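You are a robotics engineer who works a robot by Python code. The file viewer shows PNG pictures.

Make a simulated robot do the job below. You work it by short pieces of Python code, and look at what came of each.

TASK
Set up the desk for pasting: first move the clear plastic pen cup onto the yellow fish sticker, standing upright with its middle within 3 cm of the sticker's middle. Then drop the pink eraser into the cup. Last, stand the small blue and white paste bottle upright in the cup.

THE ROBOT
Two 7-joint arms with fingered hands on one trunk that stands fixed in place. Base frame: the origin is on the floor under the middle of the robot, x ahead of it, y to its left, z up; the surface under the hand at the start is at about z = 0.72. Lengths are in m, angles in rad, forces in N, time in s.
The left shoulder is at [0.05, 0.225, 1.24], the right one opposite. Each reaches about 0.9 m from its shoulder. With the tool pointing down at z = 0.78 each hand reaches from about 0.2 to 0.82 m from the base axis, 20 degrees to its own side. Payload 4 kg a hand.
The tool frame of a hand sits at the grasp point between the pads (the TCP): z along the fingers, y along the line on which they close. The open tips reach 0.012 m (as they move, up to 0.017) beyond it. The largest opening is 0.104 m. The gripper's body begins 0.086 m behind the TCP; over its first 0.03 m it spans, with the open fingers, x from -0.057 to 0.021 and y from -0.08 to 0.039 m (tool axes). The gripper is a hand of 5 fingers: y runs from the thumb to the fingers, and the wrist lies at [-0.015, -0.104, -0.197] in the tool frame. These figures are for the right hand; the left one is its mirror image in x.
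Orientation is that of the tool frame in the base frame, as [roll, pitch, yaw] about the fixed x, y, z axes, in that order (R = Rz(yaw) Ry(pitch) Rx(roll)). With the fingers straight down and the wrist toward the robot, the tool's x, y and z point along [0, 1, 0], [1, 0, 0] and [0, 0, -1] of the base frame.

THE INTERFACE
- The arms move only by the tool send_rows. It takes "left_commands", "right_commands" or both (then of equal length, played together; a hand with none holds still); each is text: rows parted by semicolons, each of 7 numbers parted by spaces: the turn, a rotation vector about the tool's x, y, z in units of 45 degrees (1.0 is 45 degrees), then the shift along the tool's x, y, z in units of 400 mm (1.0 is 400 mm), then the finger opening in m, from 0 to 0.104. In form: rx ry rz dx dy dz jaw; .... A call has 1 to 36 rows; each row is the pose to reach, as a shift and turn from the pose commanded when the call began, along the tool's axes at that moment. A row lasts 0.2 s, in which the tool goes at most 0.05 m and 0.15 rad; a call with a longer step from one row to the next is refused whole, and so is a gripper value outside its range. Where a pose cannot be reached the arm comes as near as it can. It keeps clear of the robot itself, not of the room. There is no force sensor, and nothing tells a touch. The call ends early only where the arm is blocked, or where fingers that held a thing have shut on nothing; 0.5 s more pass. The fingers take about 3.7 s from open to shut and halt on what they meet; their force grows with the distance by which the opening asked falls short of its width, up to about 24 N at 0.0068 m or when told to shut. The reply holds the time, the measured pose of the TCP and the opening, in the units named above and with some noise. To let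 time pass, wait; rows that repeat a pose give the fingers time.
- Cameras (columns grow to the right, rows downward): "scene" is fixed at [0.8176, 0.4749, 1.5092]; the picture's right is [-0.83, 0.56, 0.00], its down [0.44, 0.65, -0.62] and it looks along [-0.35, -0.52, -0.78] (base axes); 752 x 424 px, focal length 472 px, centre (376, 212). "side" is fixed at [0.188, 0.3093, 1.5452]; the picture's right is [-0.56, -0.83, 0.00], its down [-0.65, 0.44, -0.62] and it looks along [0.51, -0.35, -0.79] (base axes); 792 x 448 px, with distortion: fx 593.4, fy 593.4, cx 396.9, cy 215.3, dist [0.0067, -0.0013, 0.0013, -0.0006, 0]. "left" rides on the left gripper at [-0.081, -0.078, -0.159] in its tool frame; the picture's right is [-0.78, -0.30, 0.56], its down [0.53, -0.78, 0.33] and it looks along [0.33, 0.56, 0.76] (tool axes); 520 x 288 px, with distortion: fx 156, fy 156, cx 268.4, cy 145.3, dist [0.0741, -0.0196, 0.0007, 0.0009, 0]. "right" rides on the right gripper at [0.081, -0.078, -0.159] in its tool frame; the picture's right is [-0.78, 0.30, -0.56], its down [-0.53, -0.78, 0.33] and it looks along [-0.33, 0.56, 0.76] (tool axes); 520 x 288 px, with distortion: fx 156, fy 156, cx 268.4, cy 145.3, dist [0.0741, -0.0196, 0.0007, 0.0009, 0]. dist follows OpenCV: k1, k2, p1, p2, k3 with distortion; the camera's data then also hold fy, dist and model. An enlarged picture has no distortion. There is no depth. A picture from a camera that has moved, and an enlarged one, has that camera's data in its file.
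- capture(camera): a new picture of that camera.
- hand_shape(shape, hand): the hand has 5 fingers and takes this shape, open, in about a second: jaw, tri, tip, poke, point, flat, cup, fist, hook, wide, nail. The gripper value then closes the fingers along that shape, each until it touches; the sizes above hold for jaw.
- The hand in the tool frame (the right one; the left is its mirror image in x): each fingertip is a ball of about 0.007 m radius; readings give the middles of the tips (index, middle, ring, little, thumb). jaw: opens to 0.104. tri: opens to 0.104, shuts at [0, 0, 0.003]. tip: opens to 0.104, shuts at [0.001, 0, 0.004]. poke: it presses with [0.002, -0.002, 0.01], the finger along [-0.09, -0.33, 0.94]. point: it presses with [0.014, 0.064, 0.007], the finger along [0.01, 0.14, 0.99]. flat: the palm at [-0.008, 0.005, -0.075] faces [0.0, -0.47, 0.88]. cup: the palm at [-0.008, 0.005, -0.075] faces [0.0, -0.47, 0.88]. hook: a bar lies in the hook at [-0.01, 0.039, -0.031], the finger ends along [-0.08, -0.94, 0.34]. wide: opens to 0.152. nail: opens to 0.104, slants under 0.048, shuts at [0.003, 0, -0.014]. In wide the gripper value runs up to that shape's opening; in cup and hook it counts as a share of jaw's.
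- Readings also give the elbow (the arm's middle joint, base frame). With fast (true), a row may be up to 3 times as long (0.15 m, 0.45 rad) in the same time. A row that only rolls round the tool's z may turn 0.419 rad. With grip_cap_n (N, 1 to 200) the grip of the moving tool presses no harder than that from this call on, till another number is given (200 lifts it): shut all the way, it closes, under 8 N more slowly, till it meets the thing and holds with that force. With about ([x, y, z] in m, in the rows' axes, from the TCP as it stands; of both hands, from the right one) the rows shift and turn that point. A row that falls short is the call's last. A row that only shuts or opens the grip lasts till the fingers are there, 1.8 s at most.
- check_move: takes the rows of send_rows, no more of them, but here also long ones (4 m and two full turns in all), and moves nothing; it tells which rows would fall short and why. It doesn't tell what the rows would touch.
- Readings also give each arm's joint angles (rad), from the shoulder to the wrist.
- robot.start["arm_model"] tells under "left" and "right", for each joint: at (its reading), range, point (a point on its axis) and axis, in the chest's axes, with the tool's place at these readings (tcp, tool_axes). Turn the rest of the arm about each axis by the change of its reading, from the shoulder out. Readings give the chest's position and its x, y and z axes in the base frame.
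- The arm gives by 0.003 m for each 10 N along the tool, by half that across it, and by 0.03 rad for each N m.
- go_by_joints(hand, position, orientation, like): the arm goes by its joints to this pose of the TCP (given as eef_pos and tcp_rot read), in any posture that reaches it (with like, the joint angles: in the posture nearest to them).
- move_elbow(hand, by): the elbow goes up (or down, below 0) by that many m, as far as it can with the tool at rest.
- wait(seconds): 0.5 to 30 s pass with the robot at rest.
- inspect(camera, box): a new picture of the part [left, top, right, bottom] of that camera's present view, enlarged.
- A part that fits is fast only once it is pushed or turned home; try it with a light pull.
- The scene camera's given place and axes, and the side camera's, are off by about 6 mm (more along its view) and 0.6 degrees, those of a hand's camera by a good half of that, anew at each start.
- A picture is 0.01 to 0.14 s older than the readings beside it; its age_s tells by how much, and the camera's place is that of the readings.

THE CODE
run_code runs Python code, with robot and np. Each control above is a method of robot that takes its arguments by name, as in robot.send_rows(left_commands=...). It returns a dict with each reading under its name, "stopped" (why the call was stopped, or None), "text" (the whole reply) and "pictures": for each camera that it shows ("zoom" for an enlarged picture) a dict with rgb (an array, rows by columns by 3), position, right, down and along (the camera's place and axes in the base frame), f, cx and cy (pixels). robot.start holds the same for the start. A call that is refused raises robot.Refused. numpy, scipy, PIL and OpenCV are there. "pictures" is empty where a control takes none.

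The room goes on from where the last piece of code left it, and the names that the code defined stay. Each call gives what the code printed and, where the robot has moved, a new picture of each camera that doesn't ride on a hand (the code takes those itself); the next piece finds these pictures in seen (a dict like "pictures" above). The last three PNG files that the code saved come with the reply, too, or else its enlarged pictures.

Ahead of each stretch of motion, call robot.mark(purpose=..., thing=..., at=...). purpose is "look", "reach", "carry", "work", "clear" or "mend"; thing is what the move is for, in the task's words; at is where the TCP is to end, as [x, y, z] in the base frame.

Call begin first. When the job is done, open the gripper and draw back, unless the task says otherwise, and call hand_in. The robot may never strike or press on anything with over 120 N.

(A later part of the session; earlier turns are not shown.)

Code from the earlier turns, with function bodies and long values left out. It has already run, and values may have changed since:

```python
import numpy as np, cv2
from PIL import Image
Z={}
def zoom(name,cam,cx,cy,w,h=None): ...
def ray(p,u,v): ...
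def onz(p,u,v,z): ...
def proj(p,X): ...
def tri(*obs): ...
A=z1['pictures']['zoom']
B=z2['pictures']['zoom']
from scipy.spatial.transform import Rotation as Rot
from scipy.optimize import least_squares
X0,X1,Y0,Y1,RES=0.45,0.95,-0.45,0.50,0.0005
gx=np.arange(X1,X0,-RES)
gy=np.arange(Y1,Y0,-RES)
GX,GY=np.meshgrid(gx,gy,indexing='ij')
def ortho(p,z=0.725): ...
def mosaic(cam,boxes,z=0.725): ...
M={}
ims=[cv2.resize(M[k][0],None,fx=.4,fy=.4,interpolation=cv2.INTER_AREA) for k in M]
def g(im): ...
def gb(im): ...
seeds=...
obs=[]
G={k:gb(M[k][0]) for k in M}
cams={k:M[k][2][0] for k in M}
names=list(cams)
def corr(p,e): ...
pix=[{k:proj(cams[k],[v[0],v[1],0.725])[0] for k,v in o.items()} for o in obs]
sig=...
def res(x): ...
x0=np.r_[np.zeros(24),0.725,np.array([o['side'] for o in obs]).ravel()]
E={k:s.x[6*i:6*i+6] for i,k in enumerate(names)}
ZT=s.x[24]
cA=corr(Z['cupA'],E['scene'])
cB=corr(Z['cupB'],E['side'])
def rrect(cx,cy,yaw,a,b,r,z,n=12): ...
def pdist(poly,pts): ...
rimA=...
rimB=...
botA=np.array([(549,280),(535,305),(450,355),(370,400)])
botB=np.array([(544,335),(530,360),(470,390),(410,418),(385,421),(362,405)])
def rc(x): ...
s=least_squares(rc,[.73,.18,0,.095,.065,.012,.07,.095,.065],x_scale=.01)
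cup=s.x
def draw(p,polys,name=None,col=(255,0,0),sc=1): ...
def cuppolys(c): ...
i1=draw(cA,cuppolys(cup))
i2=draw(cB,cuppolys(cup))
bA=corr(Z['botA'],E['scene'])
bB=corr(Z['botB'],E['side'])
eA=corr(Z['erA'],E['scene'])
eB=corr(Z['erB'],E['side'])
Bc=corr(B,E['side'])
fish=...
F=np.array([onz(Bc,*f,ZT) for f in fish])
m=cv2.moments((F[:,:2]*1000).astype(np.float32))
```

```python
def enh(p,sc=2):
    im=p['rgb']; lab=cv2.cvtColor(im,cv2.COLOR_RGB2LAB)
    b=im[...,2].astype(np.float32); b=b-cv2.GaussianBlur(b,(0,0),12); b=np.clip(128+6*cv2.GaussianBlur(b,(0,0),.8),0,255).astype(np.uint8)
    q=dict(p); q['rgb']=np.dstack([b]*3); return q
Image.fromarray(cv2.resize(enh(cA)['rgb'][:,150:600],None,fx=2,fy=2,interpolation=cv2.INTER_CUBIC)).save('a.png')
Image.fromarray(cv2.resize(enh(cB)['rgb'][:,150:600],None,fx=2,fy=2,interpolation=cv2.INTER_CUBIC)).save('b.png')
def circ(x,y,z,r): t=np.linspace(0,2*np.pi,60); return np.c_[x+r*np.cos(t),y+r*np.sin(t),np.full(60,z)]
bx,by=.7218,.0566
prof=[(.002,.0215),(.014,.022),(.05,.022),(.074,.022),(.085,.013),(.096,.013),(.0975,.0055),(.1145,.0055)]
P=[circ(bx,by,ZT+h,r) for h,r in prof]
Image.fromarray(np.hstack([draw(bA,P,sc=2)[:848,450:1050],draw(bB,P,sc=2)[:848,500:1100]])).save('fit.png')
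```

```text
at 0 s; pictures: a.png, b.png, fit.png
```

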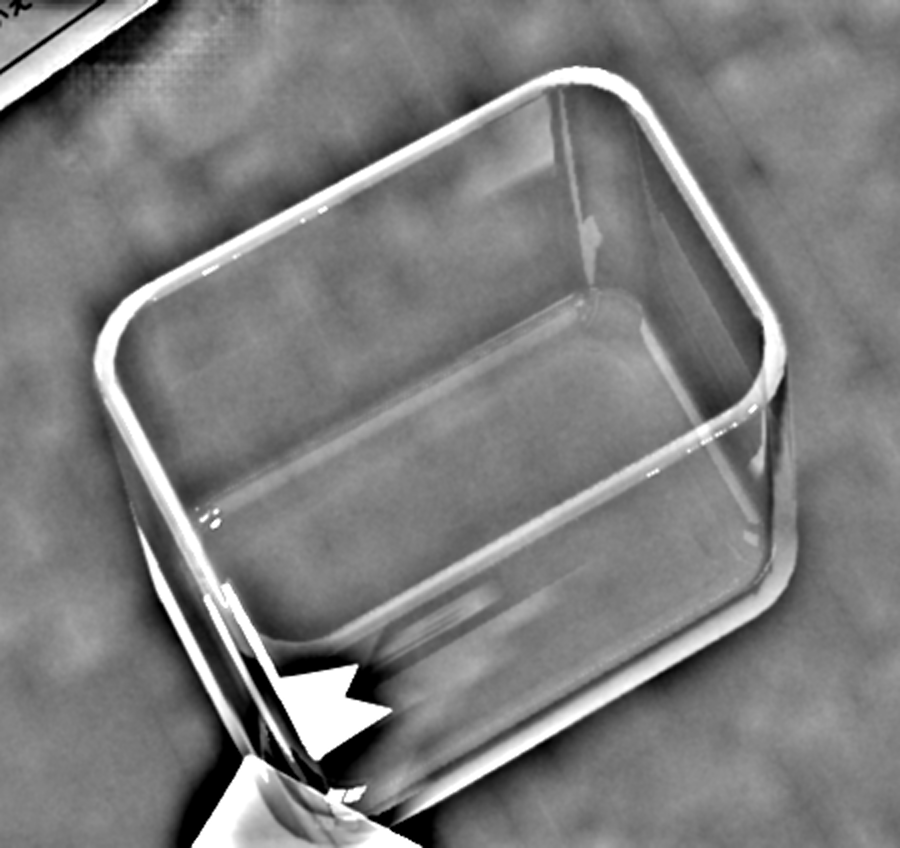

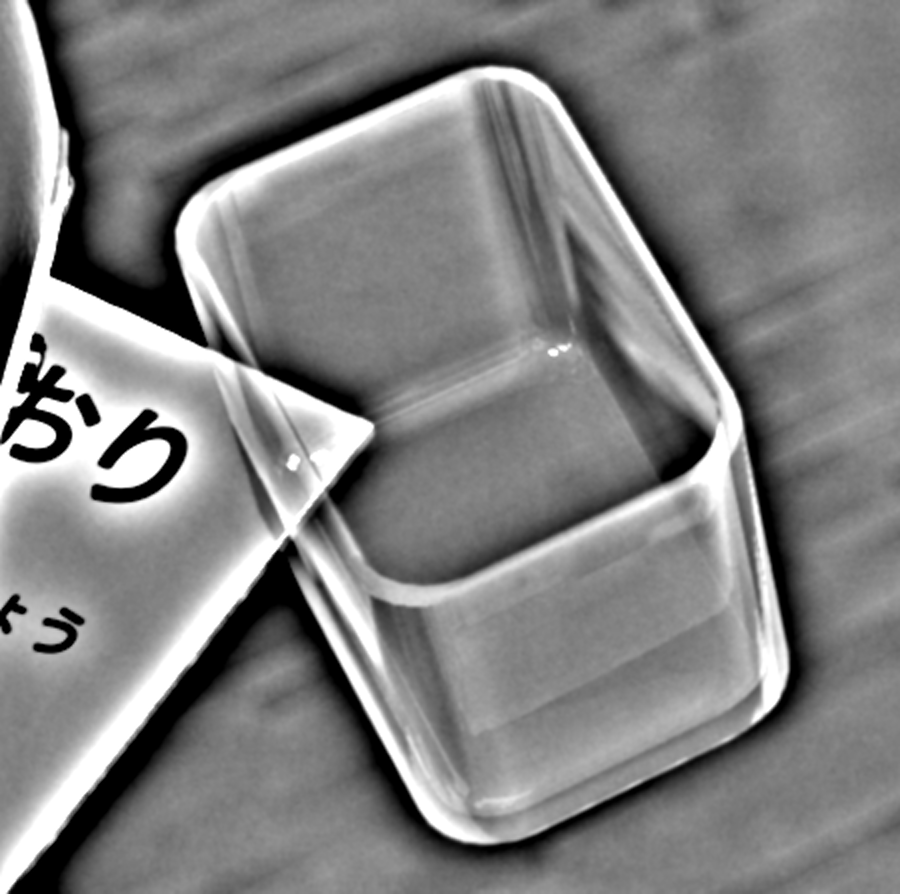

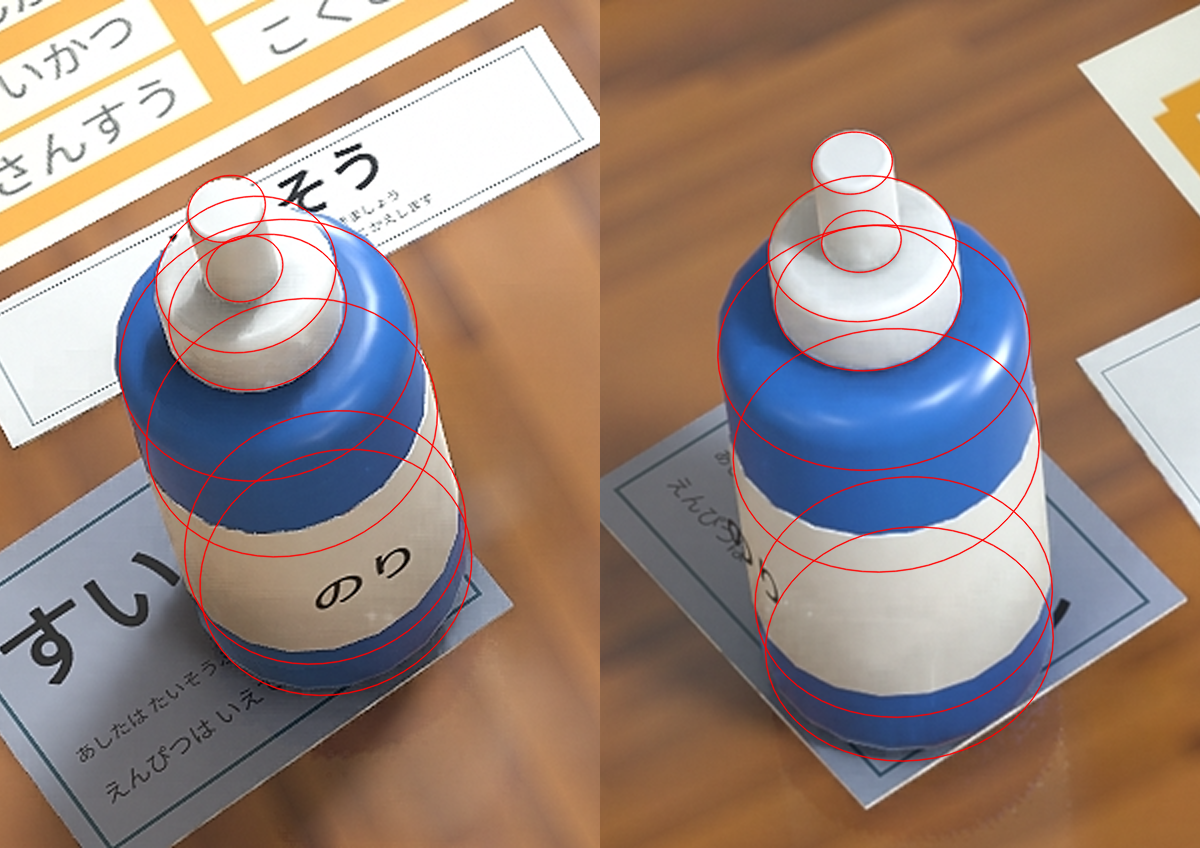

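```python
f2=lambda L:np.array(L,float)/2+[150,0]
oA=f2([(94,362),(105,320),(135,288),(250,226),(400,148),(530,79),(580,66),(625,79),(650,110),(720,222),(778,320),(786,355),(770,398),(740,425),(600,503),(450,583),(105,400),(170,520)])
iA=f2([(114,362),(125,322),(150,298),(250,243),(400,164),(530,96),(578,82),(615,94),(635,120),(700,225),(758,325),(763,355),(748,393),(720,415),(600,482),(450,563),(125,398),(192,520)])
oB=f2([(175,240),(185,205),(215,180),(340,123),(460,71),(500,66),(545,83),(570,118),(650,255),(733,395),(742,425),(725,470),(690,495),(560,553),(450,601),(410,607),(370,595),(345,565)])
bA_=f2([(797,555),(785,590),(760,615),(600,708),(450,793),(400,820)])
bB_=f2([(789,675),(778,708),(750,730),(640,782),(530,835),(485,844),(445,833),(422,808)])
def rc(x):
    cx,cy,yaw,a,b,r,h,a2,b2,w=x
    T=rrect(cx,cy,yaw,a,b,r,ZT+h);I=rrect(cx,cy,yaw,a-2*w,b-2*w,r-w,ZT+h);Bo=rrect(cx,cy,yaw,a2,b2,r,ZT+0.001)
    return np.r_[pdist(proj(cA,T),oA),pdist(proj(cA,I),iA),pdist(proj(cB,T),oB),pdist(proj(cA,Bo),bA_),pdist(proj(cB,Bo),bB_)]
s=least_squares(rc,np.r_[cup[:7],.084,.058,.0025],x_scale=.01); cup=s.x; print(cup,np.round(s.fun,1))

def Rof(r,h='left'): return Rot.from_euler('xyz',r[h+'_tcp_rot'])
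def Rdown(az,tilt=0,roll=0):
    # az: heading of tool y (thumb->fingers) in base; tilt about tool x; roll about tool y
    y=np.array([np.cos(az),np.sin(az),0]);z=np.array([0,0,-1.]);x=np.cross(y,z)
    return Rot.from_matrix(np.stack([x,y,z],1))*Rot.from_rotvec([tilt,0,0])*Rot.from_rotvec([0,roll,0])
AM=robot.start['arm_model']; CH=np.array(robot.start['chest position'])
def fk(h,q):
    m=AM[h];T=np.eye(4);pts=[]
    for i in range(7):
        a=np.array(m['axis'][i]);a/=np.linalg.norm(a);p=np.array(m['point'][i])
        pts.append(T[:3,:3]@p+T[:3,3]+CH)
        Rm=Rot.from_rotvec(a*(q[i]-m['at'][i])).as_matrix();D=np.eye(4);D[:3,:3]=Rm;D[:3,3]=p-Rm@p;T=T@D
    return T[:3,:3]@m['tcp']+T[:3,3]+CH,Rot.from_matrix(T[:3,:3]@np.array(m['tool_axes']).T),np.array(pts)
def ik(h,p,R,q0):
    rg=np.array(AM[h]['range'])
    def f(q):
        a,b,_=fk(h,q);return np.r_[(a-p)*100,(b*R.inv()).as_rotvec()*30,(q-q0)*.05]
    s=least_squares(f,np.clip(q0,rg[:,0]+.021,rg[:,1]-.021),bounds=(rg[:,0]+.02,rg[:,1]-.02));return s.x,np.linalg.norm(s.fun[:3])/100,np.linalg.norm(s.fun[3:6])/30
for h in ('left','right'):
  q0=np.array(AM[h]['at'])
  for nm,p in [('cup',[.727,.1845,.775]),('fish',[.603,.208,.78]),('er',[.576,.016,.733]),('bot',[.722,.057,.815])]:
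    for az in ((0,-45,-93) if h=='left' else (0,45,87)):
        q,e1,e2=ik(h,np.array(p),Rdown(np.radians(az)),q0);print(h,nm,az,q,round(e1,4),round(e2,3),fk(h,q)[2][3])
```

```text
[ 0.7268  0.1843 -0.0647  0.0843  0.0593  0.0108  0.075   0.0767  0.0584  0.0029] [-1.2 -0.9  0.2  0.5 -0.2 -0.2 -2.5 -2.9 -2.9 -0.6  0.1 -0.2 -1.1 -0.4 -0.6 -2.4 -0.9 -3.5 -0.6  0.1  1.7  2.6  2.2  1.7 -1.  -1.9 -1.6  0.4  0.6
 -1.3 -0.9  0.5  0.5 -0.7  0.7 -2.2  2.3  2.9  2.1  2.9  2.8  0.9 -0.9 -0.9 -0.7  0.1  1.   3.3  4.6  3.5  2.2  0.9 -0.1 -0.4  7.2  3.7 -0.  -0.8
 -1.2 -1.8 -1.9 -1.5 -1.8 -2.1 -1.9 -2.6 -0.4  2.2]
left cup 0 [ 0.9106  0.3206 -1.0062  0.8704  0.5508 -0.8236  0.593 ] 0.0 0.0 [0.3227 0.3197 1.0427]
left cup -45 [ 0.9832  0.1964 -0.6367  0.4476  1.1665 -0.8921 -0.9481] 0.0 0.0 [0.3461 0.2821 1.0631]
left cup -93 [ 1.1704  0.1309 -1.1155  0.1175  1.791  -1.2337 -1.8644] 0.0459 0.109 [0.3747 0.2533 1.1132]
left fish 0 [ 0.6606  0.6388 -0.9854  1.5187  0.4146 -1.0125  0.8501] 0.0 0.0 [0.2368 0.4208 1.0183]
left fish -45 [ 0.668   0.6412 -0.85    1.3252  1.1504 -0.8693 -0.4344] 0.0 0.0 [0.2392 0.4228 1.0221]
left fish -93 [ 0.8149  0.3949 -0.6426  0.837   1.3592 -1.4223 -1.5549] 0.0 0.0 [0.299  0.349  1.0281]
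left er 0 [ 0.69    0.2429 -1.1818  1.3339  0.1466 -1.1293  1.1273] 0.0 0.0 [0.2745 0.2917 0.9806]
left er -45 [ 0.739   0.3452 -1.155   1.2673  0.7849 -0.7582  0.0485] 0.0 0.0 [0.2815 0.3267 0.9987]
left er -93 [ 0.7764  0.1283 -0.8141  0.8333  1.2544 -1.1851 -1.3323] 0.0 0.0 [0.3039 0.2558 1.0019]
left bot 0 [ 0.9828  0.1339 -1.0786  0.8875  0.4357 -0.9821  0.794 ] 0.0 0.0 [0.3454 0.2547 1.0554]
left bot -45 [ 0.9974  0.1113 -0.8401  0.6608  1.0483 -0.8812 -0.5362] 0.0 0.0 [0.3504 0.2495 1.0629]
left bot -93 [ 1.2112 -0.0458 -0.9331  0.1176  1.5583 -1.2082 -1.6861] 0.0342 0.081 [0.3803 0.1933 1.1296]
right cup 0 [ 1.1131 -0.3814 -1.5695  0.3183  0.6331 -0.7328  1.1155] 0.055 0.09 [ 0.3343 -0.0757  1.1011]
right cup 45 [ 1.1363 -0.3814 -1.5541  0.144   1.5496 -0.4991 -0.3637] 0.052 0.081 [ 0.3376 -0.0757  1.108 ]
right cup 87 [ 1.13   -0.3582 -0.8258  0.1178  1.3071 -0.8417 -1.3719] 0.0849 0.168 [ 0.3471 -0.0881  1.1159]
right fish 0 [ 1.0372 -0.3814 -1.5695  0.5989  0.4587 -1.0212  1.3222] 0.0047 0.01 [ 0.3228 -0.0757  1.0799]
right fish 45 [ 0.8974 -0.2856 -1.0659  0.6555  0.6055 -0.7755  0.0748] 0.0 0.0 [ 0.3142 -0.1092  1.0425]
right fish 87 [ 1.1246 -0.3814 -1.5594  0.213   1.9483 -0.8382 -1.2234] 0.0162 0.033 [ 0.3359 -0.0757  1.1045]
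right er 0 [ 0.6375  0.1359 -1.0845  1.2728  0.0613 -1.1494  1.0633] 0.0 0.0 [ 0.2648 -0.2544  0.9663]
right er 45 [ 0.6856  0.2439 -1.0479  1.2252  0.6945 -0.8155  0.0124] 0.0 0.0 [ 0.2749 -0.2922  0.9815]
right er 87 [ 0.7457  0.0791 -0.783   0.8634  1.1522 -1.1257 -1.1892] 0.0 0.0 [ 0.2974 -0.2381  0.9938]
right bot 0 [ 1.0511 -0.1988 -1.0387  0.5117  0.3182 -0.9136  0.833 ] 0.0 0.0 [ 0.3494 -0.1385  1.0814]
right bot 45 [ 1.1215 -0.2225 -0.7011  0.2315  0.9053 -0.7547 -0.5947] 0.0 0.0 [ 0.3611 -0.1347  1.108 ]
right bot 87 [ 1.1895 -0.211  -0.6467  0.1178  1.2142 -1.0579 -1.4777] 0.0409 0.091 [ 0.3708 -0.1395  1.1297]
at 0 s; pictures: none, as the robot has not moved
```

```python
bA2=np.r_[bA_,f2([(155,590),(200,672),(240,750)])]
def cupP(x,top=True,inner=False):
    cx,cy,cz,rx,ry,yaw,a,b,r,h,w,tp=x
    d=(2*w if inner else 0)+(0 if top else tp)
    P=rrect(0,0,0,a-d,b-d,r-d/2,h if top else 0.001)
    return Rot.from_euler('ZYX',[yaw,ry,rx]).apply(P)+[cx,cy,cz]
def rc(x):
    return np.r_[pdist(proj(cA,cupP(x)),oA),pdist(proj(cA,cupP(x,inner=True)),iA),pdist(proj(cB,cupP(x)),oB),pdist(proj(cA,cupP(x,False)),bA2),pdist(proj(cB,cupP(x,False)),bB_),(x[2]-ZT-.001)/.001]
s=least_squares(rc,[.727,.184,ZT,0,0,-.06,.084,.059,.011,.075,.003,0],x_scale=.01); cupx=s.x; print(cupx,np.round(s.fun,1))
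print('green corner',tri((cA,275,378),(cB,336,212)))
PP=[cupP(cupx),cupP(cupx,inner=True),cupP(cupx,False)]
cL=corr(Z['L1'],E['left'])
Image.fromarray(np.hstack([draw(cA,PP)[:,150:600],draw(cB,PP)[:424,150:600],draw(cL,PP,sc=3)[100:524,200:650]])).save('fit.png')
```

```text
[ 0.7291  0.1853  0.7244  0.0162 -0.036  -0.0528  0.0839  0.0595  0.0114  0.0709  0.0026  0.0005] [-0.1 -0.3 -0.2  0.2 -0.1  0.2 -0.5 -0.4 -1.1  0.1 -0.   0.3 -0.1  0.4  0.3 -1.4  0.3 -1.2 -0.3 -0.3  0.4  1.4  1.4  1.2  0.  -0.4 -0.8  0.1 -0.5
 -1.6 -0.9  0.4  0.5 -0.6  1.  -0.8  1.3  1.3 -0.1  0.7  0.7 -0.3 -0.8 -0.7 -1.1 -1.  -0.5  1.   2.1  0.9 -0.3 -0.1  0.5  0.8  2.5  1.  -0.1  0.2
 -0.3 -1.   1.  -0.6 -0.8 -0.1  0.8  0.3 -0.2 -0.1 -1.5 -1.2 -0.2  3.3]
green corner (array([0.77  , 0.1915, 0.7225]), [0.0002, 0.0002])
at 0 s; pictures: fit.png
```

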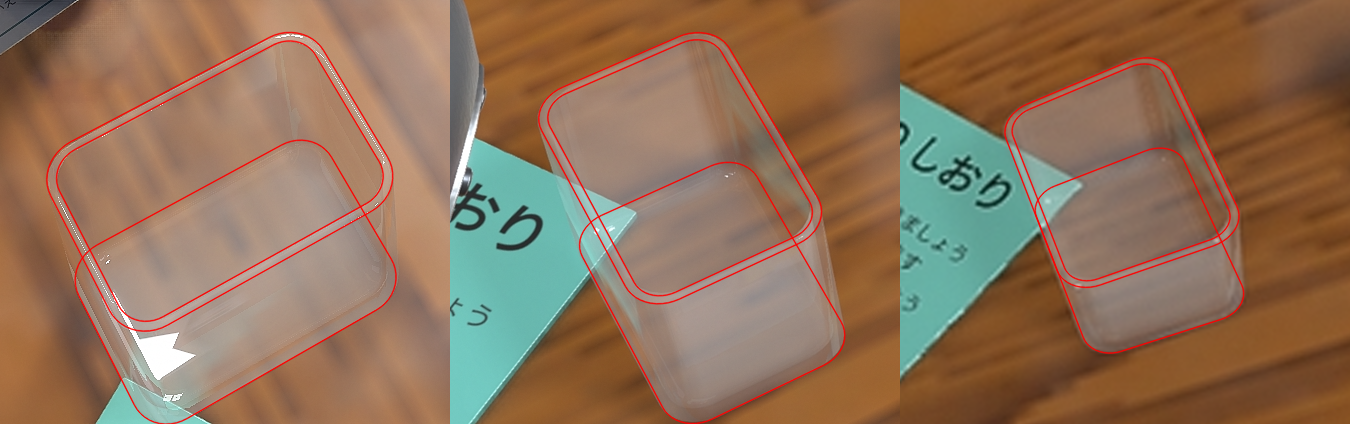

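```python
from scipy.interpolate import BSpline
st={'p':np.array(AM['left']['tcp'])+[0,0,1.24],'R':Rot.from_matrix(np.array(AM['left']['tool_axes']).T),'j':0.104}
log=[]
def sm(t): t=np.clip(t,0,1); return t*t*(3-2*t)
def plan(ctrl,R1=None,j1=None,vmax=0.042,wmax=0.13,rw=(0,1),jw=(0,1),nmin=3):
    """B-spline through the control polygon from the commanded pose; eased timing."""
    R0=st['R'];R1=R0 if R1 is None else R1;j0=st['j'];j1=j0 if j1 is None else j1
    C=np.array([st['p']]+[np.array(c,float) for c in ctrl]);k=min(3,len(C)-1)
    kn=np.r_[[0]*k,np.linspace(0,1,len(C)-k+1),[1]*k];D=BSpline(kn,C,k)(np.linspace(0,1,800))
    S=np.r_[0,np.cumsum(np.linalg.norm(np.diff(D,axis=0),axis=1))];rv=(R0.inv()*R1).as_rotvec()
    for n in range(nmin,37):
        t=np.arange(n+1)/n;s=sm(t)*S[-1];P=np.stack([np.interp(s,S,D[:,i]) for i in range(3)],1)
        a=sm((t-rw[0])/(rw[1]-rw[0]))
        if np.diff(s).max()<=vmax and np.diff(a).max()*np.linalg.norm(rv)<=wmax: break
    J=j0+(j1-j0)*np.clip((t-jw[0])/(jw[1]-jw[0]),0,1)
    return [(P[i],R0*Rot.from_rotvec(rv*a[i]),J[i]) for i in range(1,n+1)]
def rows(path):
    out=[]
    for p,R,j in path:
        rv=(st['R'].inv()*R).as_rotvec()/(np.pi/4);d=st['R'].inv().apply(p-st['p'])/.4
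        out.append(' '.join('%.5f'%v for v in np.r_[rv,d,j]))
    return '; '.join(out)
def show(r):
    print('t',r['time_s'],'stopped',r['stopped'],'pos',r['left_eef_pos'],'rot',r['left_tcp_rot'],'w',r['left_width']);print(' tips',r['left_fingertips']);print(' q',r['left_joint angles'],'elbow',r['left_elbow'])
    print(' err',np.array(r['left_eef_pos'])-st['p'],(Rof(r)*st['R'].inv()).as_rotvec())
def go(path,**kw):
    r=robot.send_rows(left_commands=rows(path),**kw)
    st['p'],st['R'],st['j']=path[-1];log.append(r);show(r);return r
def chk(path): r=robot.check_move(left_commands=rows(path));print(len(path),r['text']);return r
Rc=Rdown(-0.053,tilt=0.03)
print(Rc.as_matrix())
cupR=Rot.from_euler('ZYX',[cupx[5],cupx[4],cupx[3]])
gc=cupR.apply([0,0,cupx[9]-0.017])+cupx[:3]-Rc.apply([.002,0,0]);print(gc)
pre=gc+[0,0,.05]
path=plan([pre+[-.03,.02,.12],pre+[0,0,.05],pre],Rc,rw=(0,.85))
c=chk(path)
```

```text
[[ 0.053   0.9981 -0.03  ]
 [ 0.9986 -0.053   0.0016]
 [ 0.     -0.03   -0.9996]]
[0.727  0.1825 0.7783]
13 every row is in reach
left fingertips at the last pose, as now bent (base frame): [[0.785, 0.173, 0.824], [0.786, 0.19, 0.823], [0.788, 0.207, 0.827], [0.787, 0.222, 0.846], [0.668, 0.186, 0.828]]
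at 0 s; pictures: scene, side
```

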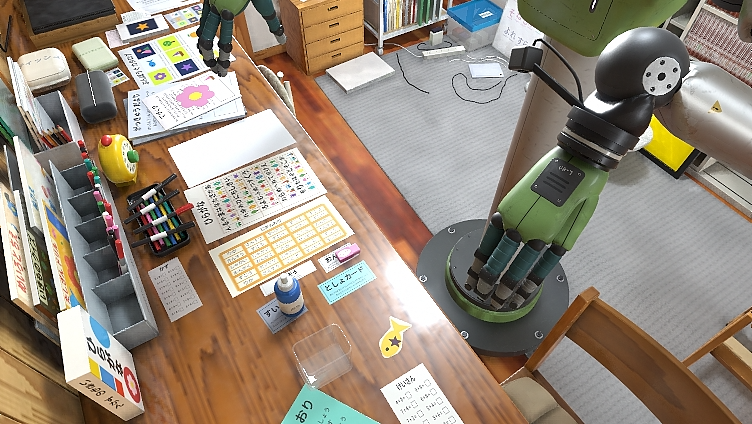

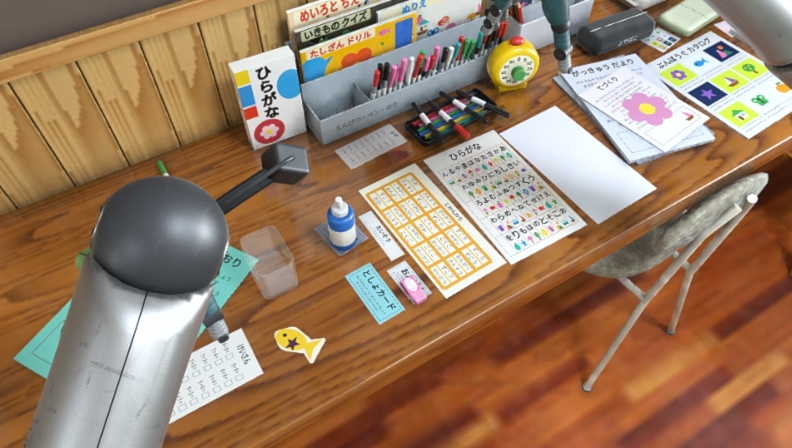

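```python
Rc=cupR*Rdown(0);print(Rc.as_matrix())
robot.mark(purpose='reach',thing='clear plastic pen cup',at=gc.tolist())
r=robot.hand_shape(shape='tri',hand='left');show(r)
path=plan([pre+[-.03,.02,.12],pre+[0,0,.05],pre],Rc,rw=(0,.85))
r=go(path)
shots=[]
def snap(name=None):
    c=robot.capture(camera='left');p=c['pictures']['left'];shots.append((p,dict(st),log[-1]))
    if name: Image.fromarray(cv2.resize(p['rgb'],None,fx=2,fy=2,interpolation=cv2.INTER_CUBIC)).save(name)
    return p
def zat(name,cam,X,w,p=None):
    p=p or (cams[cam] if cam in('scene','side') else shots[-1][0])
    u,v=proj(corr(p,E[cam]),X)[0];H,W=p['rgb'].shape[:2];h=w*H/W
    u=np.clip(u,w/2,W-w/2);v=np.clip(v,h/2,H-h/2)
    return corr(zoom(name,cam,u,v,w),E[cam])
p=snap('l1.png')
q=zat('L2','left',gc,200);draw(q,PP,'L2.png',sc=2)
q=zat('S2','scene',gc+[0,0,.03],220)
```

```text
[[ 0.0522  0.998   0.0368]
 [ 0.9985 -0.0527  0.0143]
 [ 0.0162  0.036  -0.9992]]
t 0.9 stopped None pos [0.533, 0.3159, 1.0698] rot [3.141, 0.0, 1.762] w 0.102
 tips [[-0.0097, 0.0584, 0.0032], [0.0087, 0.0591, 0.0041], [0.0249, -0.0066, -0.0529], [0.0369, -0.0094, -0.0548], [-0.0003, -0.059, 0.0021]]
 q [0.922, 1.051, -0.684, 2.049, 0.883, -1.593, 0.901] elbow [0.2083, 0.5232, 1.1415]
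 err [ 0.0003 -0.0002  0.    ] [-0.0001 -0.0003  0.0007]
t 3.9 stopped None pos [0.7267, 0.1831, 0.8279] rot [3.11, -0.012, 1.521] w 0.102
 tips [[-0.0097, 0.0584, 0.0032], [0.0087, 0.0591, 0.0041], [0.0254, -0.0072, -0.0552], [0.037, -0.0085, -0.0615], [-0.0001, -0.0597, 0.0024]]
 q [0.92, 0.393, -0.963, 1.061, 0.55, -0.934, 0.567] elbow [0.3215, 0.3448, 1.0485]
 err [-0.0003  0.0006 -0.0004] [-0.004   0.0046  0.0025]
at 4 s; pictures: scene, side, l1.png, L2.png, S2.png
```

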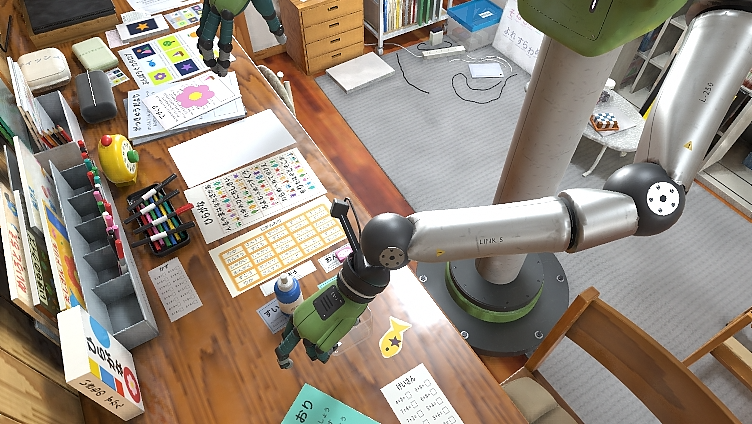

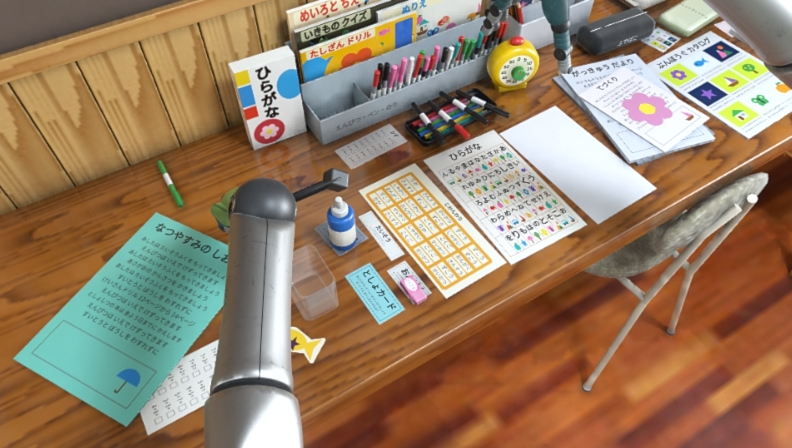

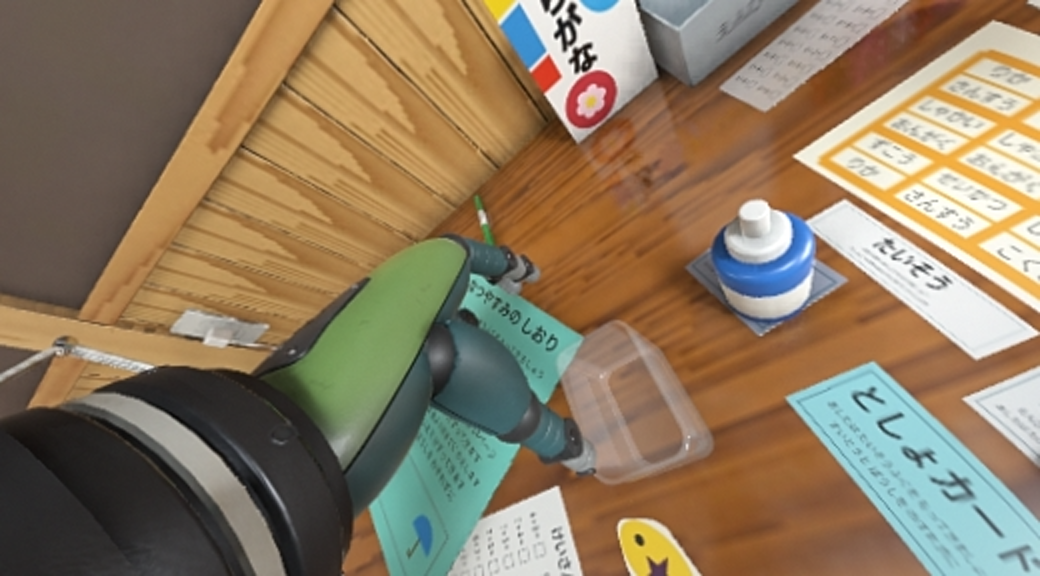

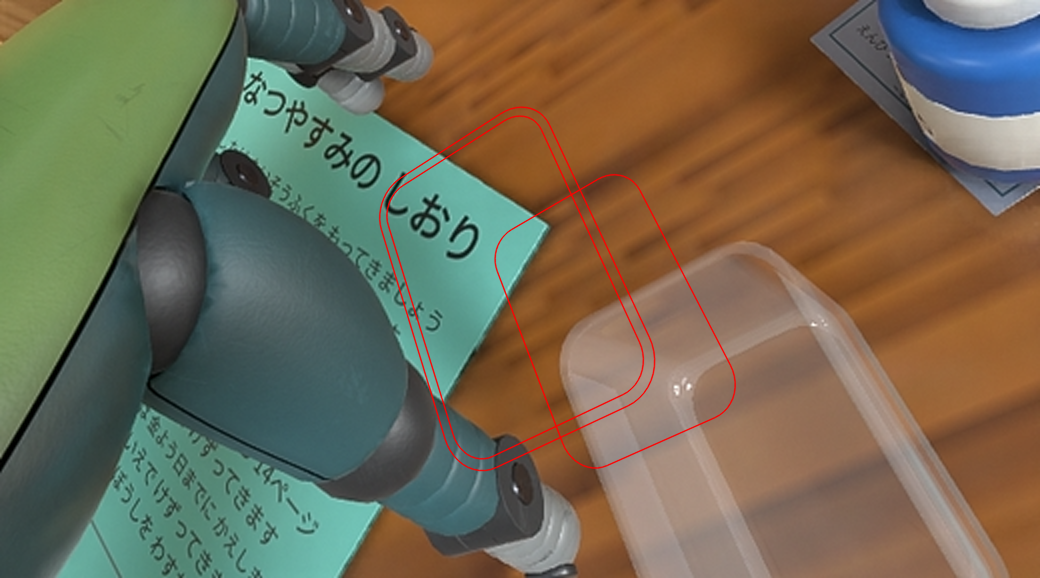

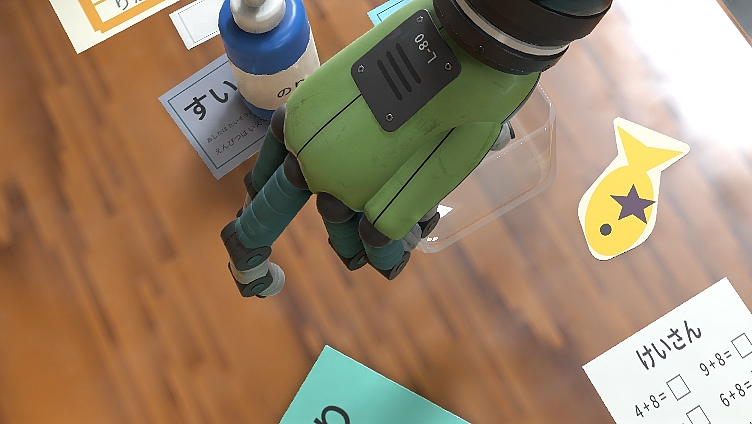

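```python
guess=np.array([.68,.15,.76])
qL=zat('L3','left',guess,220);qB=zat('B3','side',guess,140);qA=zat('A3','scene',guess,130)
Image.fromarray(cv2.resize(qL['rgb'],None,fx=2,fy=2,interpolation=cv2.INTER_CUBIC)).save('L3.png')
```

```text
at 4 s; pictures: B3.png, A3.png, L3.png
```

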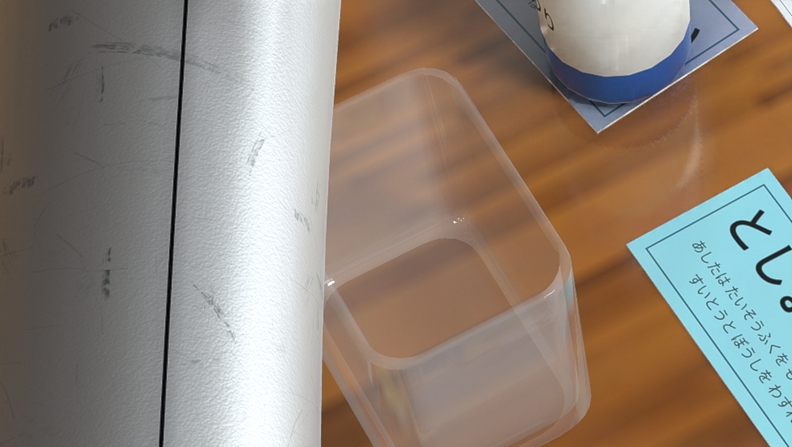

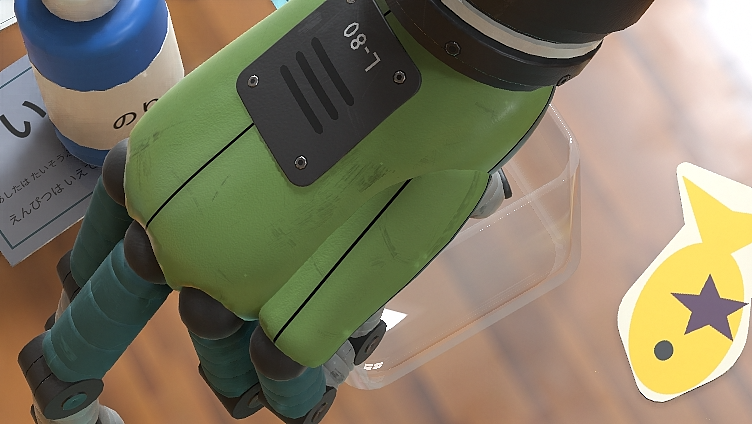

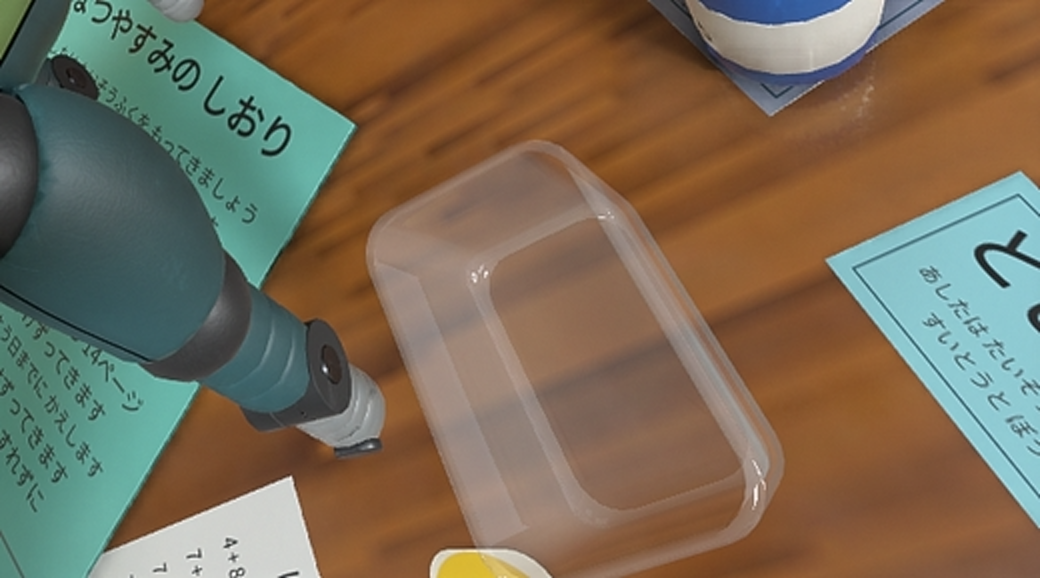

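```python
def orthoc(ps,cam,z):
    im=None
    for p in ps:
        i2,m2=ortho(corr(p,E[cam]),z)
        if im is None: im,m=i2,m2
        else: im[m2]=i2[m2];m|=m2
    return im,m
views=[(k,M[k][2]) for k in M]
def addview():
    ps=[robot.capture(camera='left')['pictures']['left']]
    for b in ([320,0,520,111],[320,90,520,201],[320,177,520,288],[170,177,370,288],[190,80,390,191],[150,0,350,111]):
        ps.append(robot.inspect(camera='left',box=b)['pictures']['zoom'])
    views.append(('left',ps))
addview()
for p in views[-1][1]: print(p['position'],p['along'])
SEED=[(.6,.213),(.578,.188),(.622,.219),(.672,.266),(.59,.271),(.658,.085),(.658,.045),(.562,.087),(.562,.047),(.61,.065),(.65,0.),(.74,0.),(.70,0.),(.795,-.035),(.795,-.14),(.545,-.03),(.545,-.14),(.70,-.08),(.62,-.08),(.70,-.04),(.62,-.04),(.79,-.18),(.78,-.32),(.535,-.16),(.525,-.31),(.66,-.25),(.77,-.25),(.905,-.05),(.862,-.05),(.905,-.165),(.862,-.165),(.61,.33),(.765,-.335),(.505,-.335),(.624,.024)]
def match(ref=1):
    O=[orthoc(ps,k,ZT) for k,ps in views];G=[gb(o[0]) for o in O];out=[]
    for x,y in SEED:
        r,c=int(round((X1-x)/RES)),int(round((Y1-y)/RES));h=30;s=14
        T=G[ref][r-h:r+h+1,c-h:c+h+1];o={ref:(gx[r],gy[c])}
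        for k in range(len(views)):
            if k==ref or not O[k][1][r-h-6:r+h+7,c-h-6:c+h+7].all(): continue
            m=cv2.matchTemplate(G[k][r-h-s:r+h+s+1,c-h-s:c+h+s+1],T,cv2.TM_CCOEFF_NORMED);a,b=np.unravel_index(m.argmax(),m.shape)
            if m.max()>0.88 and 0<a<2*s and 0<b<2*s:
                da=0.5*(m[a-1,b]-m[a+1,b])/(m[a-1,b]-2*m[a,b]+m[a+1,b]); db=0.5*(m[a,b-1]-m[a,b+1])/(m[a,b-1]-2*m[a,b]+m[a,b+1])
                o[k]=(gx[r]-RES*(a+da-s),gy[c]-RES*(b+db-s))
        if len(o)>1: out.append((o[ref],{k:proj(corr(views[k][1][0],E[views[k][0]]),[*v,ZT])[0] for k,v in o.items()}))
    return out
def ba(ob):
    nv=len(views)
    idx={k:[j for j,(_,o) in enumerate(ob) if k in o] for k in range(nv)}
    uv={k:np.array([ob[j][1][k] for j in idx[k]]) for k in idx}
    print({k:len(v) for k,v in idx.items()})
    n0=25+6*nv
    def res(x):
        r=[x[6*i:6*i+6]/sig[k] for i,k in enumerate(names)];P=np.c_[x[n0:].reshape(-1,2),np.full(len(ob),x[24])]
        for k,(cam,ps) in enumerate(views):
            e=x[25+6*k:31+6*k];i=names.index(cam)
            r.append(e/np.array([.0003]*3+[.001]*3))
            if idx[k]: r.append(((proj(corr(corr(ps[0],x[6*i:6*i+6]),e),P[idx[k]])-uv[k])/0.15).ravel())
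        return np.concatenate(r)
    x0=np.r_[np.concatenate([E[k] for k in names]),ZT,np.zeros(6*nv),np.array([o[0] for o in ob]).ravel()]
    s=least_squares(res,x0,loss='soft_l1',f_scale=2,x_scale=.003)
    print(s.x[:24].reshape(4,6),'z',s.x[24],np.sqrt(np.linalg.inv(s.jac.T@s.jac)[24,24]),'rms',np.std(s.fun[24:]),'shift',(s.x[n0:]-x0[n0:]).reshape(-1,2)[:13].mean(0))
    En={k:s.x[6*i:6*i+6].copy() for i,k in enumerate(names)}
    En['scene']+=s.x[25:31];En['side']+=s.x[31:37]
    return En,s.x[24]
E,ZT=ba(match())
qL=corr(Z['L3'],E['left']);qB=corr(Z['B3'],E['side']);qA=corr(Z['A3'],E['scene'])
tB=np.array([(345,99),(400,74),(430,68),(458,82),(510,162),(565,250),(568,275),(545,302),(480,337),(410,369),(378,364)],float)
tL=np.array([(366,250),(378,220),(440,183),(510,146),(540,140),(570,160),(400,355),(445,470)],float)/2
tA=np.array([(560,111),(580,150),(565,185),(500,220)],float)
bB2=np.array([(591,400),(575,425),(545,443)],float);bA3=np.array([(580,262),(560,286),(470,340),(385,386)],float)
def cupc(x): return np.r_[x[0],x[1],ZT+.002,0,0,x[2],cupx[6:9],x[3]-.002,cupx[10:]]
def rc(x):
    c=cupc(x);T=cupP(c);Bo=cupP(c,False)
    return np.r_[pdist(proj(qB,T),tB),pdist(proj(qL,T),tL)*2,pdist(proj(qA,T),tA),pdist(proj(qB,Bo),bB2),pdist(proj(qA,Bo),bA3)]
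s=least_squares(rc,[.68,.148,-.05,.073],x_scale=.01);cup2=s.x;print(cup2,np.round(s.fun,1))
c=cupc(cup2);PP=[cupP(c),cupP(c,inner=True),cupP(c,False)]
Image.fromarray(np.hstack([draw(qA,PP)[:,300:650],draw(qB,PP)[23:447,300:650],draw(qL,PP,sc=2)[130:554,320:820]])).save('fit.png')
```

```text
[0.6372 0.1045 0.9829] [ 0.5975  0.3155 -0.7372]
[0.6372 0.1045 0.9829] [ 0.5975  0.3155 -0.7372]
[0.6372 0.1045 0.9829] [ 0.5975  0.3155 -0.7372]
[0.6372 0.1045 0.9829] [ 0.5975  0.3155 -0.7372]
[0.6372 0.1045 0.9829] [ 0.5975  0.3155 -0.7372]
[0.6372 0.1045 0.9829] [ 0.5975  0.3155 -0.7372]
[0.6372 0.1045 0.9829] [ 0.5975  0.3155 -0.7372]
{0: 32, 1: 35, 2: 22, 3: 35, 4: 9}
[[-0.0018 -0.0019 -0.0043 -0.0079 -0.001   0.0009]
 [-0.0033  0.0053  0.0011 -0.0018  0.0012 -0.0005]
 [-0.0019 -0.0005  0.0017 -0.0031  0.0032 -0.0037]
 [-0.001   0.0011  0.0001  0.0003  0.0002  0.0056]] z 0.7177699906397585 0.0023081907706139857 rms 0.5299092168292137 shift [0.0003 0.0007]
[ 0.6636  0.1539 -0.0368  0.0723] [ -3.3  -4.4   1.2   8.    7.2   5.9   9.    8.8   9.8   6.3  -2.3   6.2   9.    9.8   8.9   6.2  -3.8   5.1   6.2 -10.3  -7.    6.9   4.6  10.5
   7.5   7.3  -1.9   5.9   6.4   6.1]
at 4 s; pictures: fit.png
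```

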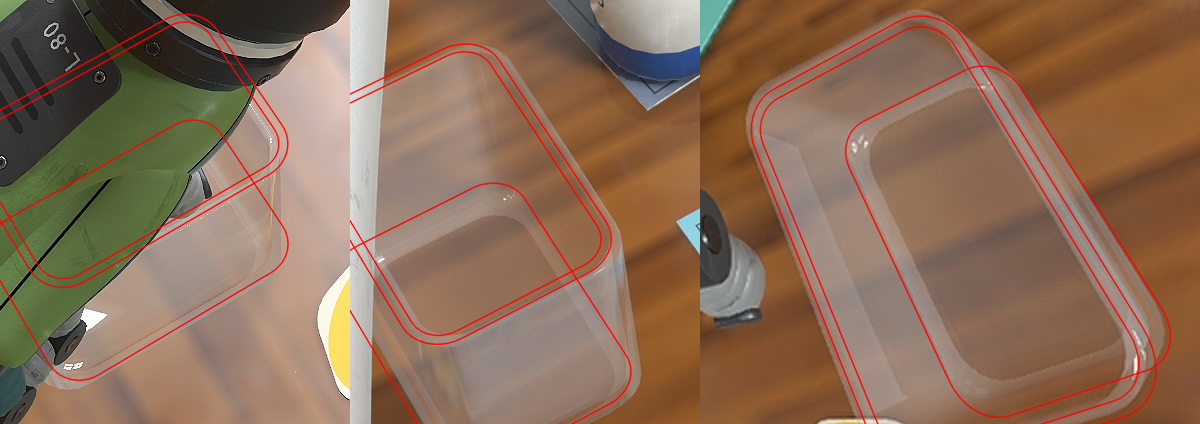

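```python
qL2=zat('L4','left',guess,220);qB2=zat('B4','side',guess+[-.015,0,0],140);qA2=zat('A4','scene',guess,130)
Image.fromarray(np.hstack([draw(qA2,PP)[:,300:650],draw(qB2,PP)[23:447,280:630],draw(qL2,PP,sc=2)[130:554,320:820]])).save('fit.png')
bA=corr(Z['botA'],E['scene']);bB=corr(Z['botB'],E['side'])
print('bottle top',tri((bA,338,103),(bB,376,79)))
eA=corr(Z['erA'],E['scene']);eB=corr(Z['erB'],E['side'])
for a,b in [((317,180),(405,166)),((347,228),(336,202)),((351,247),(337,223))]: print(tri((eA,*a),(eB,*b)))
print(onz(qB,626,244,ZT),onz(qL,826/2,259/2,ZT),onz(bA,607,271,ZT))
print(onz(qB,598,133,ZT),onz(qL,772/2,116/2,ZT),onz(bA,481,303,ZT))
print(onz(qL,357/2,127/2,ZT+.0024),onz(corr(Z['cupA'],E['scene']),275,378,ZT+.0024))
print(E)
```

```text
bottle top (array([0.7223, 0.057 , 0.8336]), [0.0, 0.0])
(array([0.5981, 0.0033, 0.73  ]), [0.0002, 0.0002])
(array([0.5995, 0.0248, 0.7295]), [0.0004, 0.0004])
(array([0.5992, 0.025 , 0.7185]), [0.0002, 0.0002])
[0.6636 0.0903 0.7178] [0.663  0.0902 0.7178] [0.6629 0.0901 0.7178]
[0.7013 0.0772 0.7178] [0.7009 0.0768 0.7178] [0.7019 0.0771 0.7178]
[0.7688 0.1914 0.7202] [0.7707 0.1923 0.7202]
{'scene': array([-0.0018, -0.002 , -0.0043, -0.0081, -0.001 ,  0.001 ]), 'side': array([-0.0033,  0.0053,  0.0011, -0.0019,  0.0012, -0.0006]), 'left': array([-0.0019, -0.0005,  0.0017, -0.0031,  0.0032, -0.0037]), 'right': array([-0.001 ,  0.0011,  0.0001,  0.0003,  0.0002,  0.0056])}
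at 4 s; pictures: B4.png, A4.png, fit.png
```

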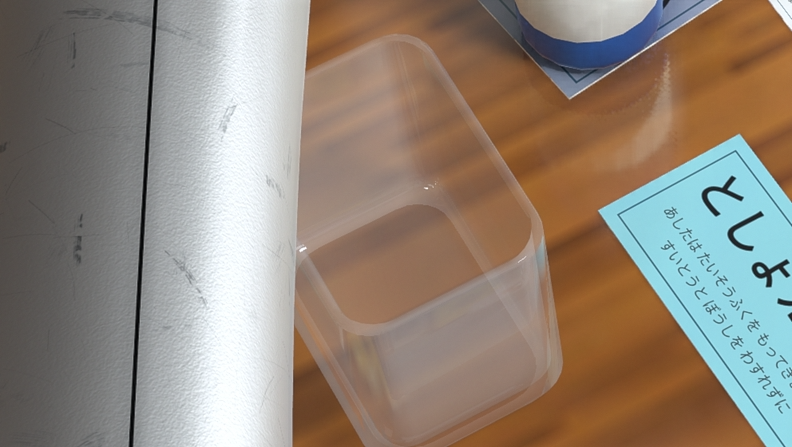

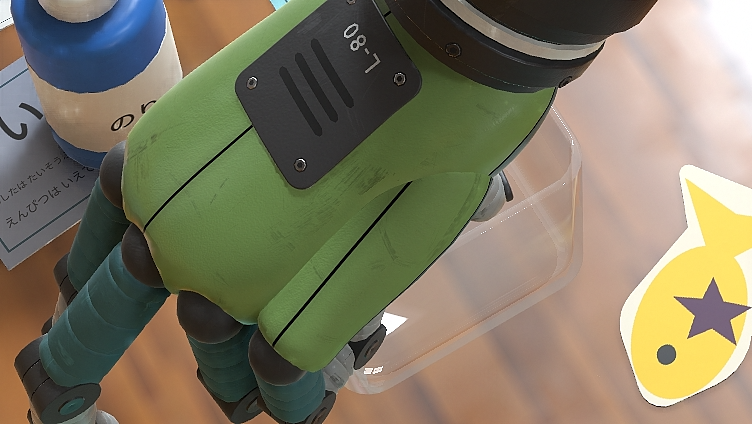

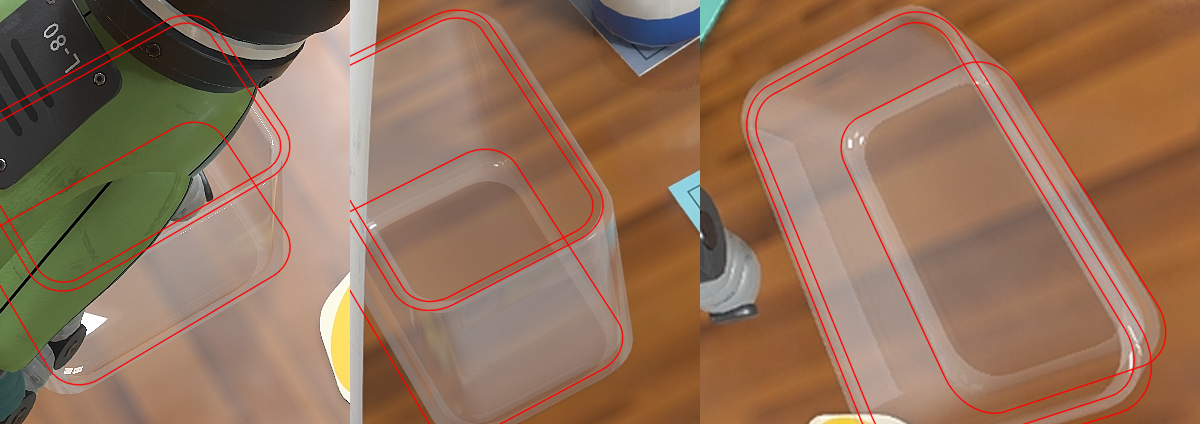

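```python
def rc(x):
    c=np.r_[x[:10],cupx[10:]];T=cupP(c);Bo=cupP(c,False)
    return np.r_[pdist(proj(qB,T),tB),pdist(proj(qL,T),tL)*2,pdist(proj(qA,T),tA),pdist(proj(qB,Bo),bB2),pdist(proj(qA,Bo),bA3)]
s=least_squares(rc,cupc(cup2)[:10],x_scale=.01);print(s.x,np.round(s.fun,1))
c=np.r_[s.x,cupx[10:]];PP=[cupP(c),cupP(c,inner=True),cupP(c,False)]
Image.fromarray(np.hstack([draw(qA2,PP)[:,300:650],draw(qB2,PP)[23:447,280:630],draw(qL2,PP,sc=2)[130:554,320:820]])).save('fit.png')
Image.fromarray(cv2.resize(np.hstack([enh(qA2)['rgb'][:,300:650],enh(qB2)['rgb'][23:447,280:630]]),None,fx=2,fy=2,interpolation=cv2.INTER_CUBIC)).save('a.png')
```

```text
[ 0.6648  0.1527  0.7156 -0.0108 -0.0018 -0.0166  0.0868  0.0637  0.016   0.0721] [-6.4 -6.4  0.7  3.1 -0.4 -0.6  5.9  4.8  3.7  0.5 -5.2  6.4  7.7  3.4  0.8  0.9 -9.8  2.1  5.1 -9.8 -5.5 -0.1 -4.2  4.2  2.1  0.3 -1.2 -0.6 -2.2
 -2. ]
at 4 s; pictures: fit.png, a.png
```

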